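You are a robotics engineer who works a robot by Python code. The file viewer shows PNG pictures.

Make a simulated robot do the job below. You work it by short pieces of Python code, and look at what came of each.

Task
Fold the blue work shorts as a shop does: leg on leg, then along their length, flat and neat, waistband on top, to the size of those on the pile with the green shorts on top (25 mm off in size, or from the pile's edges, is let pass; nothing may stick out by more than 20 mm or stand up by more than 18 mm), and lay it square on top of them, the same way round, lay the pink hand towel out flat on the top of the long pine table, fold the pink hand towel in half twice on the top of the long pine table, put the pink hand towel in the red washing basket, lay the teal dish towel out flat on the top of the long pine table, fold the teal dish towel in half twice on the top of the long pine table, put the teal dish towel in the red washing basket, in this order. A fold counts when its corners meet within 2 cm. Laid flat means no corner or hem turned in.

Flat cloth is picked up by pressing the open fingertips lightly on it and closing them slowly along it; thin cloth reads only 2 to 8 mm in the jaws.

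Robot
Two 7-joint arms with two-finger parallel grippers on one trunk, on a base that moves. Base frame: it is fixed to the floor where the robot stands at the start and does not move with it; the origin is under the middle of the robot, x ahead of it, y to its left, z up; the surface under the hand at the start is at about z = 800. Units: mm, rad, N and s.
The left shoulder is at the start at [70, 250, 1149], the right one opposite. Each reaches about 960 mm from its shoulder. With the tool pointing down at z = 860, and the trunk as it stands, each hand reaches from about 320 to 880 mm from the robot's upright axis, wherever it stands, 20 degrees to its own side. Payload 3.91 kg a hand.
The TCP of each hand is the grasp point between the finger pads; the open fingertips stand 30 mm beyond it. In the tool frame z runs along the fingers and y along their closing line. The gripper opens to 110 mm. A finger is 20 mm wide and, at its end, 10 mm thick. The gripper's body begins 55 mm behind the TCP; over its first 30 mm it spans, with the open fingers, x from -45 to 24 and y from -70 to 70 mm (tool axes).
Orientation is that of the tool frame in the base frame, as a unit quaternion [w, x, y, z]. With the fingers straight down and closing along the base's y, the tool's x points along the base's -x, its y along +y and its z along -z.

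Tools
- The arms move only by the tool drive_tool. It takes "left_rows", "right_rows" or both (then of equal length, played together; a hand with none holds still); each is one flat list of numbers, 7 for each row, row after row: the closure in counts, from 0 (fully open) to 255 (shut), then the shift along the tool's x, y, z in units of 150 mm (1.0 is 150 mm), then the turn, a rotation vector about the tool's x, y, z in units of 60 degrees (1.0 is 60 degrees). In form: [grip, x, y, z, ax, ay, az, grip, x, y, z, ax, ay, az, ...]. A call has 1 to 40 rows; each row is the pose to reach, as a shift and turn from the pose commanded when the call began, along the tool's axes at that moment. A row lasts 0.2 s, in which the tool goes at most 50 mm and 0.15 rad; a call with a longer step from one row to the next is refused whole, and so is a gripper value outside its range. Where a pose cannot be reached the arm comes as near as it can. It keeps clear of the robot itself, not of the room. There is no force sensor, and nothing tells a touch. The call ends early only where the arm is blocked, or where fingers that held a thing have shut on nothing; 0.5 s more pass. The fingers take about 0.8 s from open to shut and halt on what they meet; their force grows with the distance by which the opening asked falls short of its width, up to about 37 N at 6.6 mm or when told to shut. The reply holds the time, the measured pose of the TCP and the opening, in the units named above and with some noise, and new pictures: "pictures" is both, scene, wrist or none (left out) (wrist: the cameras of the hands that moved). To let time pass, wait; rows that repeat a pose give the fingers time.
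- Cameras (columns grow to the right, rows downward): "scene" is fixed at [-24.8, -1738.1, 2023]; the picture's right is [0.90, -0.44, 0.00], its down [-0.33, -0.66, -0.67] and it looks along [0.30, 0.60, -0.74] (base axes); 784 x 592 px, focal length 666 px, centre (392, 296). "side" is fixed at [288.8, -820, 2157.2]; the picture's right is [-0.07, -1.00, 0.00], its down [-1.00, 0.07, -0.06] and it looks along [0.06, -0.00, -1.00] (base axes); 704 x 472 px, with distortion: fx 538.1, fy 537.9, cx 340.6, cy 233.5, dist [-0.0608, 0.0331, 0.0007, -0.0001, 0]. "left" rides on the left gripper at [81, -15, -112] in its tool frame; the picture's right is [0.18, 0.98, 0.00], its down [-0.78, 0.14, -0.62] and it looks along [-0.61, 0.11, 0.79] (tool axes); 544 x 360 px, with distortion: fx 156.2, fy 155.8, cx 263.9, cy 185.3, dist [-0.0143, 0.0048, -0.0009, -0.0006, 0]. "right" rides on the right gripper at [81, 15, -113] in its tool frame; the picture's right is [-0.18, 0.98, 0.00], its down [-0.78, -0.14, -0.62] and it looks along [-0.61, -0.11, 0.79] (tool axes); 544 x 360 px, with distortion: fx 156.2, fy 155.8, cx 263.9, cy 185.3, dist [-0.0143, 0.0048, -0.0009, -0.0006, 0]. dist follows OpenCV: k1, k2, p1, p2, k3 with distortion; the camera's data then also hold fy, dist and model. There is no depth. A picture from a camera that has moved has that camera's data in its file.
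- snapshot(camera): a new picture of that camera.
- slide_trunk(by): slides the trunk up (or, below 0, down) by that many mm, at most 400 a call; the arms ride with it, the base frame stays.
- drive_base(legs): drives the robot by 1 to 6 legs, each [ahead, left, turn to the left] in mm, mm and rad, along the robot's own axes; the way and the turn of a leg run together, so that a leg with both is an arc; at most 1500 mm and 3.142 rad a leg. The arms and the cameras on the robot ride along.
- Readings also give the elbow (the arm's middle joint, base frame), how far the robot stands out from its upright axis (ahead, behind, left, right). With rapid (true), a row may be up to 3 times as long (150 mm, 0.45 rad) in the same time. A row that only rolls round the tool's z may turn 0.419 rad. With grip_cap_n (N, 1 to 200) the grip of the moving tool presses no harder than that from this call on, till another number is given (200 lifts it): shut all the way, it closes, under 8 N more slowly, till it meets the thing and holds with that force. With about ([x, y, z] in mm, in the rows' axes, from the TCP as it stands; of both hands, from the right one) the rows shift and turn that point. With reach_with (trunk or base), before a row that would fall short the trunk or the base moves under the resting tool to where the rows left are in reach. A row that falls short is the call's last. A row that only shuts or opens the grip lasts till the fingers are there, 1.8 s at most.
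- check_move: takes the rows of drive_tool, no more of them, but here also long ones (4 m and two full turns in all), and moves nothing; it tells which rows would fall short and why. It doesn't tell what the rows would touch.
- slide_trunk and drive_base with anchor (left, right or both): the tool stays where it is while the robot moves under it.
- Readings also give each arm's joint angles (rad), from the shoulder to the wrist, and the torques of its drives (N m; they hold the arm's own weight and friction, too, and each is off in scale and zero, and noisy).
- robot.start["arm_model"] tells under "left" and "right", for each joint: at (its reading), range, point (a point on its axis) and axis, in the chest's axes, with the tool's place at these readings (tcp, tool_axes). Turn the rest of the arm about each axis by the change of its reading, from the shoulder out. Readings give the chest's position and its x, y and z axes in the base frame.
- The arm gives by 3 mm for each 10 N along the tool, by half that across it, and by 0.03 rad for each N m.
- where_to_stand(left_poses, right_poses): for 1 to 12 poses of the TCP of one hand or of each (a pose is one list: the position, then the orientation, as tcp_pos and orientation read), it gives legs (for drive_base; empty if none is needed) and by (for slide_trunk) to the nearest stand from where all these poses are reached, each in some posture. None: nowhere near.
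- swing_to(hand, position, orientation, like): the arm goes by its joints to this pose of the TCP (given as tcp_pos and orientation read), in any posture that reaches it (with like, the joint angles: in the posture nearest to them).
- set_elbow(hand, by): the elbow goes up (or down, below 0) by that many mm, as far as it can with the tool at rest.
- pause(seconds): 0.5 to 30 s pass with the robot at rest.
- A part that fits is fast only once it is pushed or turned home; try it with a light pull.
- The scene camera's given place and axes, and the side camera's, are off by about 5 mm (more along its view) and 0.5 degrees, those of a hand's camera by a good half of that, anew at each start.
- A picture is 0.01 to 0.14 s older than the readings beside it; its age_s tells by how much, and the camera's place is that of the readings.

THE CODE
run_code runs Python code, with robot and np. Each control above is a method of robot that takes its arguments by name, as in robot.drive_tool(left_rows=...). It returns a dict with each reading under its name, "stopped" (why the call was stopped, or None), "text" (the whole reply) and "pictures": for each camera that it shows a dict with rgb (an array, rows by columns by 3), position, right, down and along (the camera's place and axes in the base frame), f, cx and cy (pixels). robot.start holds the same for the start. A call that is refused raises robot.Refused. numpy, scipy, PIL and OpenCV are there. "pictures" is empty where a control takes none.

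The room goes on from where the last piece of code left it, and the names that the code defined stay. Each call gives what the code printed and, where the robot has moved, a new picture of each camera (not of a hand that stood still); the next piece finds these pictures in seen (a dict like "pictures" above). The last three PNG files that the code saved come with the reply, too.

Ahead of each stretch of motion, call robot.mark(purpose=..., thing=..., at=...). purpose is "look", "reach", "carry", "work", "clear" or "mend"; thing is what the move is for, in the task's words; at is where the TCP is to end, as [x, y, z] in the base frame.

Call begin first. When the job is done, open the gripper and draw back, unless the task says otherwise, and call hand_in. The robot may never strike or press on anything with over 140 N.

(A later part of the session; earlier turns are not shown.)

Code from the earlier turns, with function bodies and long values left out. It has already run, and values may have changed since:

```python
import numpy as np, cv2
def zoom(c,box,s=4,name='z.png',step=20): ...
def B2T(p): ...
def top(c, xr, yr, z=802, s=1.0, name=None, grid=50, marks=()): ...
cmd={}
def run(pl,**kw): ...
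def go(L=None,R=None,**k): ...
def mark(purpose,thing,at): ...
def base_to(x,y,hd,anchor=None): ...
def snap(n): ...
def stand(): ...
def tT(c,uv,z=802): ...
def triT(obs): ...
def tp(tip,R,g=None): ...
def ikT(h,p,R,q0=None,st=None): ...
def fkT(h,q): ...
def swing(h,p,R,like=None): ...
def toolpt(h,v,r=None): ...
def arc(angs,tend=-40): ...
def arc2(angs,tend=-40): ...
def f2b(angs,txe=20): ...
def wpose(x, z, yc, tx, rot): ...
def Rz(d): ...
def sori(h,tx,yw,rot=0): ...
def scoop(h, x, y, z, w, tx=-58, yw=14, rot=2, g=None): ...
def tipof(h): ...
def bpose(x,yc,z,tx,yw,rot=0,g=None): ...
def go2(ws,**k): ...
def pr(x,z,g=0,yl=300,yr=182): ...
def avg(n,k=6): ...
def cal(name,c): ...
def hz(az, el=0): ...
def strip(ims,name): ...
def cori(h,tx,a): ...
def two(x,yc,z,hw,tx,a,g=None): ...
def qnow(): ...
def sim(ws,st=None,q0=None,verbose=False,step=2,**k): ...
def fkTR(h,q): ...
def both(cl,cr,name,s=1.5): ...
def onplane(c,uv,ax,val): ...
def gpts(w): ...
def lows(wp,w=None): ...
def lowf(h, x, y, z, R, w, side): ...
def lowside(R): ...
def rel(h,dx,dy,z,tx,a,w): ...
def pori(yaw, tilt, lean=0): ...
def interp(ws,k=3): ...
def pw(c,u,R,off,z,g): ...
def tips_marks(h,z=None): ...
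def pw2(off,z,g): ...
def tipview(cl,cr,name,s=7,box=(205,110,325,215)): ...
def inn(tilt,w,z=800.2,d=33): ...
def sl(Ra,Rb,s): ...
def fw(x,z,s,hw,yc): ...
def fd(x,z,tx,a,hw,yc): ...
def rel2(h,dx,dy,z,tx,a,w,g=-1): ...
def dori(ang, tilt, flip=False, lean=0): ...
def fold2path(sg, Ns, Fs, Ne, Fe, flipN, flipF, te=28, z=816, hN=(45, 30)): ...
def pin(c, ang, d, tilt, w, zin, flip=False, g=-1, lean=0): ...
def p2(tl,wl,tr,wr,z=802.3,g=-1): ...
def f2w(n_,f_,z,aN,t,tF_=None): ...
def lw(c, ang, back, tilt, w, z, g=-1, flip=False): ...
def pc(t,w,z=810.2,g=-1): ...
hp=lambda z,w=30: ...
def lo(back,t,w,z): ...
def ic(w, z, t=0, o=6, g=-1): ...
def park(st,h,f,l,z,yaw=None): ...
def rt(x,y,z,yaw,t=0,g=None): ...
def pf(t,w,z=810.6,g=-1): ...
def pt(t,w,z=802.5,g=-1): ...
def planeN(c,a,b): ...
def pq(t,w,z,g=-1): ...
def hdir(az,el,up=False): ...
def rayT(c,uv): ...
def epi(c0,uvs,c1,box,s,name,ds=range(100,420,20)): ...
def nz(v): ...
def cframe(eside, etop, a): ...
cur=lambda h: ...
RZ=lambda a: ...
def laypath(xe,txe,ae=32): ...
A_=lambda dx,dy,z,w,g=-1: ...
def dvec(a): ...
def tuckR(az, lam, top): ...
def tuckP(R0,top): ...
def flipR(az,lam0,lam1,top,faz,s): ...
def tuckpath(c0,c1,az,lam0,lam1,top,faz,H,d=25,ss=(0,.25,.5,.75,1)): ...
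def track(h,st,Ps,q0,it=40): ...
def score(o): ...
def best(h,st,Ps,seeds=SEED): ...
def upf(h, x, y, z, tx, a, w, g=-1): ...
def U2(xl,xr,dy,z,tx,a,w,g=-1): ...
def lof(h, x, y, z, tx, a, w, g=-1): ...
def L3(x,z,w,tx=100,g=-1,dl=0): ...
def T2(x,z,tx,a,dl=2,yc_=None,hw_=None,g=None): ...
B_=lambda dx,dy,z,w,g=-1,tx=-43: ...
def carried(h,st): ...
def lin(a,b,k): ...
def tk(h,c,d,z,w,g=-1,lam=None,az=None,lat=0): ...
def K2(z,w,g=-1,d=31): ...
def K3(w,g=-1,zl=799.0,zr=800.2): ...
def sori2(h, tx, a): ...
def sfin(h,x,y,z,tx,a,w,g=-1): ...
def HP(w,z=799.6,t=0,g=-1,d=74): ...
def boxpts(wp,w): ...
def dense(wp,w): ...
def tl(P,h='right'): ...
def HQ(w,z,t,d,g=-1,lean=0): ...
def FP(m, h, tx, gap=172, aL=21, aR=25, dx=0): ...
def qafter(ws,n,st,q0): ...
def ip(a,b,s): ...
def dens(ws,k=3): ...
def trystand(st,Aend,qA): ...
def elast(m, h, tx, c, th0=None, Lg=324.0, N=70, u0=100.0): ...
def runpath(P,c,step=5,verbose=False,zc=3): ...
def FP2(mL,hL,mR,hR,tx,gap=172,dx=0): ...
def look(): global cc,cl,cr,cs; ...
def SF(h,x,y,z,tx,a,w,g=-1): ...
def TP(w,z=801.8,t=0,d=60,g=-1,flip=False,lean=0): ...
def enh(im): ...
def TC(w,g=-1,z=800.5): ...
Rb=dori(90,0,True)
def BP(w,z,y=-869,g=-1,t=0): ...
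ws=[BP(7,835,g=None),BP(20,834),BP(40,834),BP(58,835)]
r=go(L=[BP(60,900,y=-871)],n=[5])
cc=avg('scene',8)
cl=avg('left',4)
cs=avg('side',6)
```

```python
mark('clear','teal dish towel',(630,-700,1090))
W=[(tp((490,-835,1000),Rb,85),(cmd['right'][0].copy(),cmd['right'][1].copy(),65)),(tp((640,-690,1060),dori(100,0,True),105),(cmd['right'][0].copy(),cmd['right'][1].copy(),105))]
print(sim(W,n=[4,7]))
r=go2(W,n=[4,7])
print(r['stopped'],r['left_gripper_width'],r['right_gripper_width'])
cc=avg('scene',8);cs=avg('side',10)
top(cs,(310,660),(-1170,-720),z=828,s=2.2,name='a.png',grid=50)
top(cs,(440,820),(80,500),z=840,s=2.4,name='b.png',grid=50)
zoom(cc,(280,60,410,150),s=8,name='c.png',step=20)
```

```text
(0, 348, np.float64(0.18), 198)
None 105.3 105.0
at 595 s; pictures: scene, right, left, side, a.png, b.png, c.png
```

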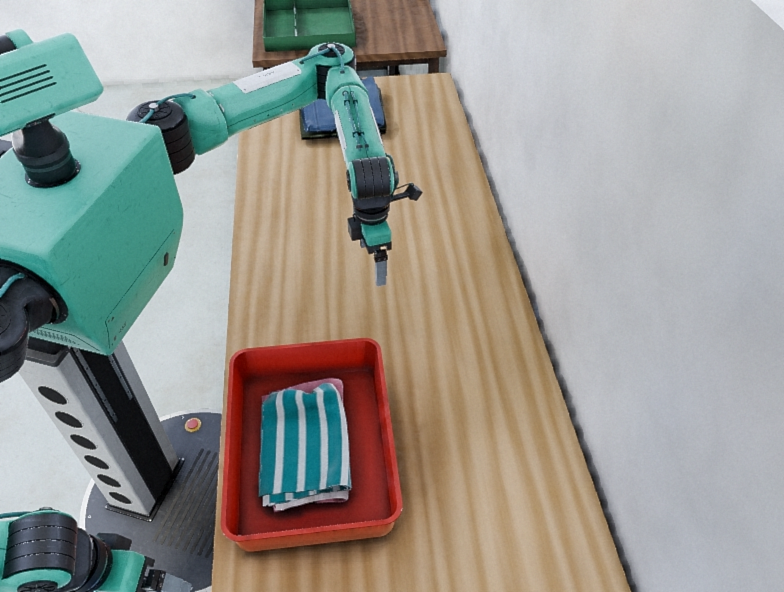

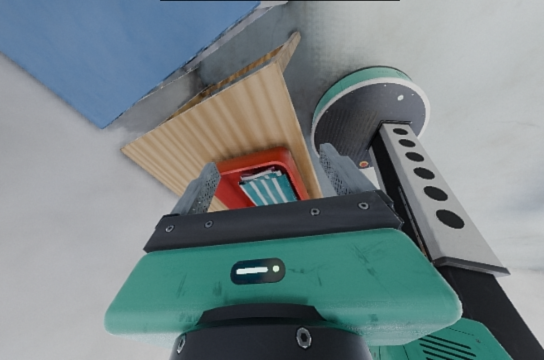

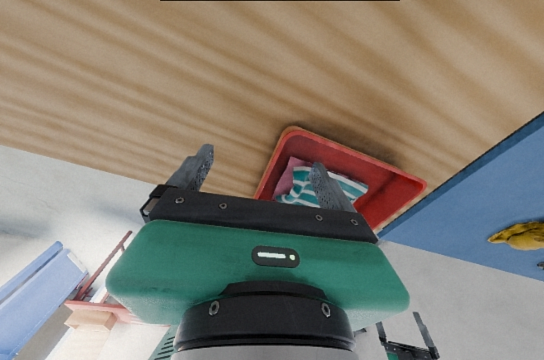

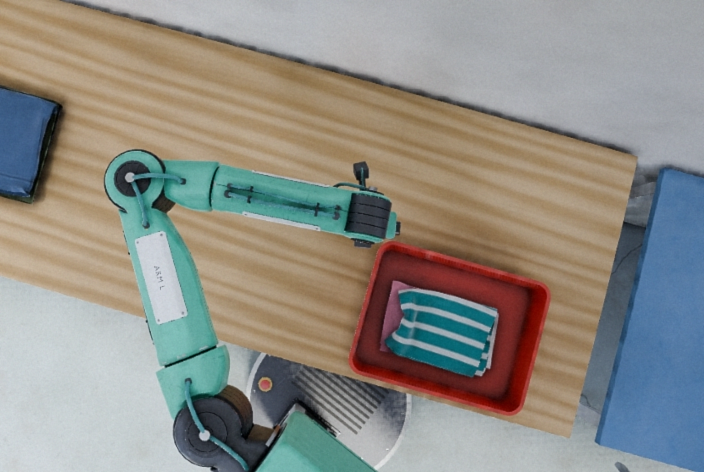

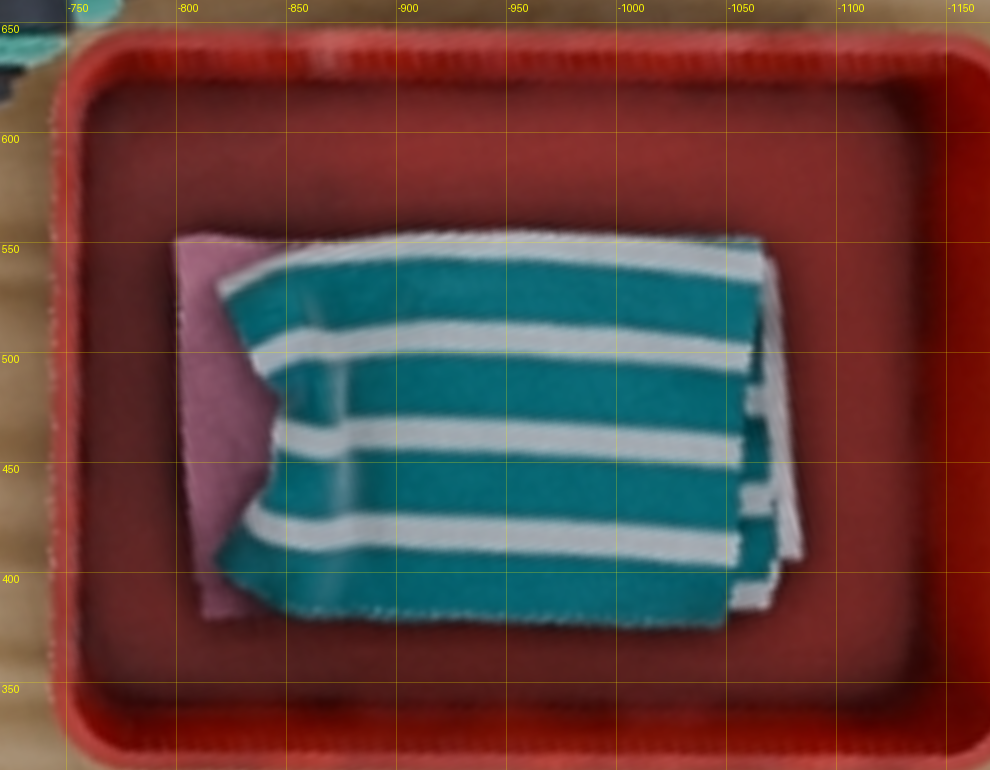

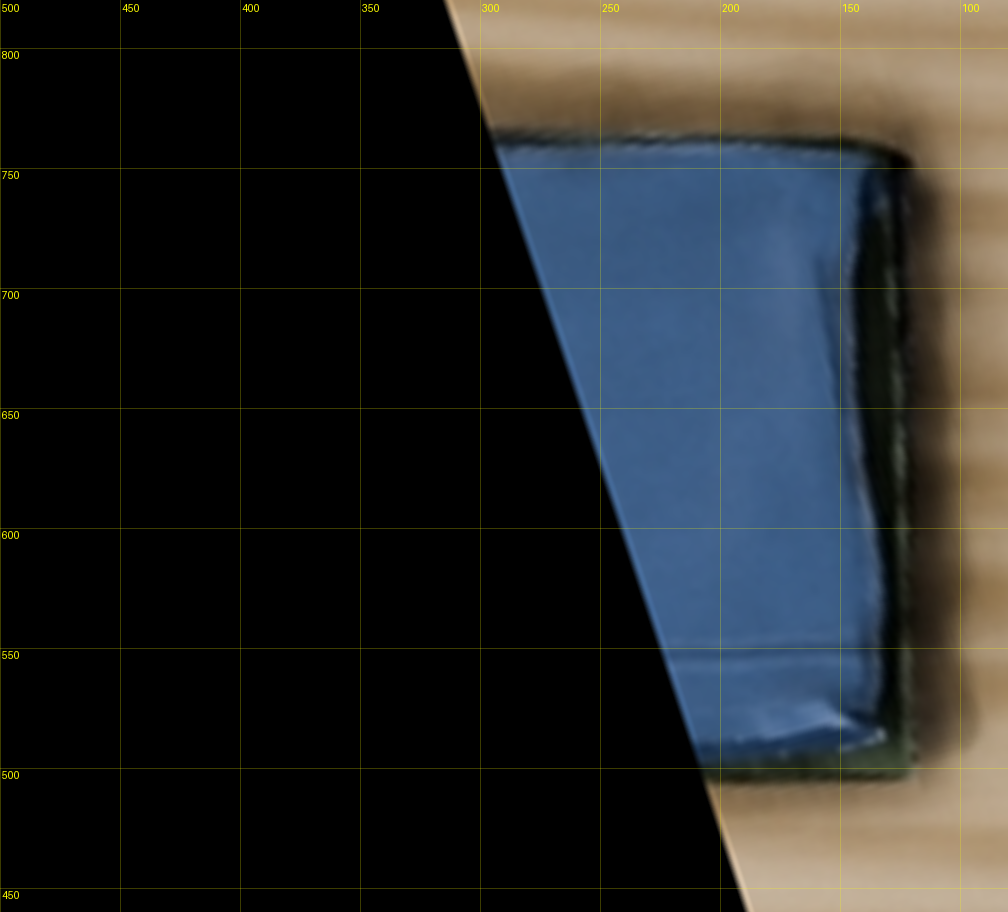

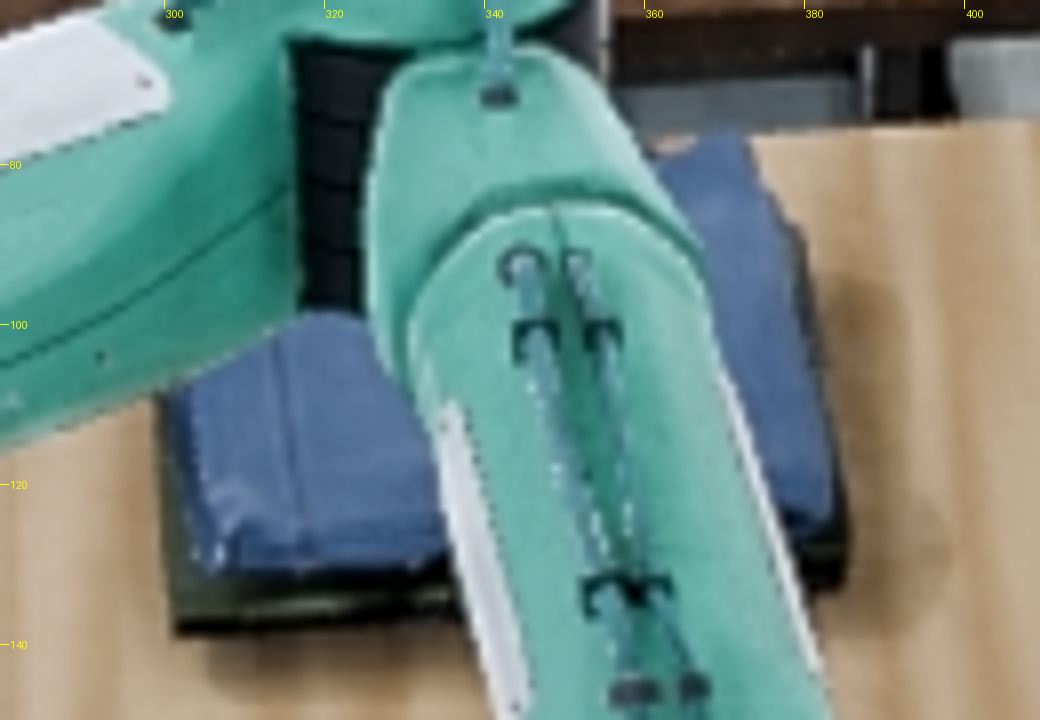

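Request:
hand_in()

```text
Handed in.
```

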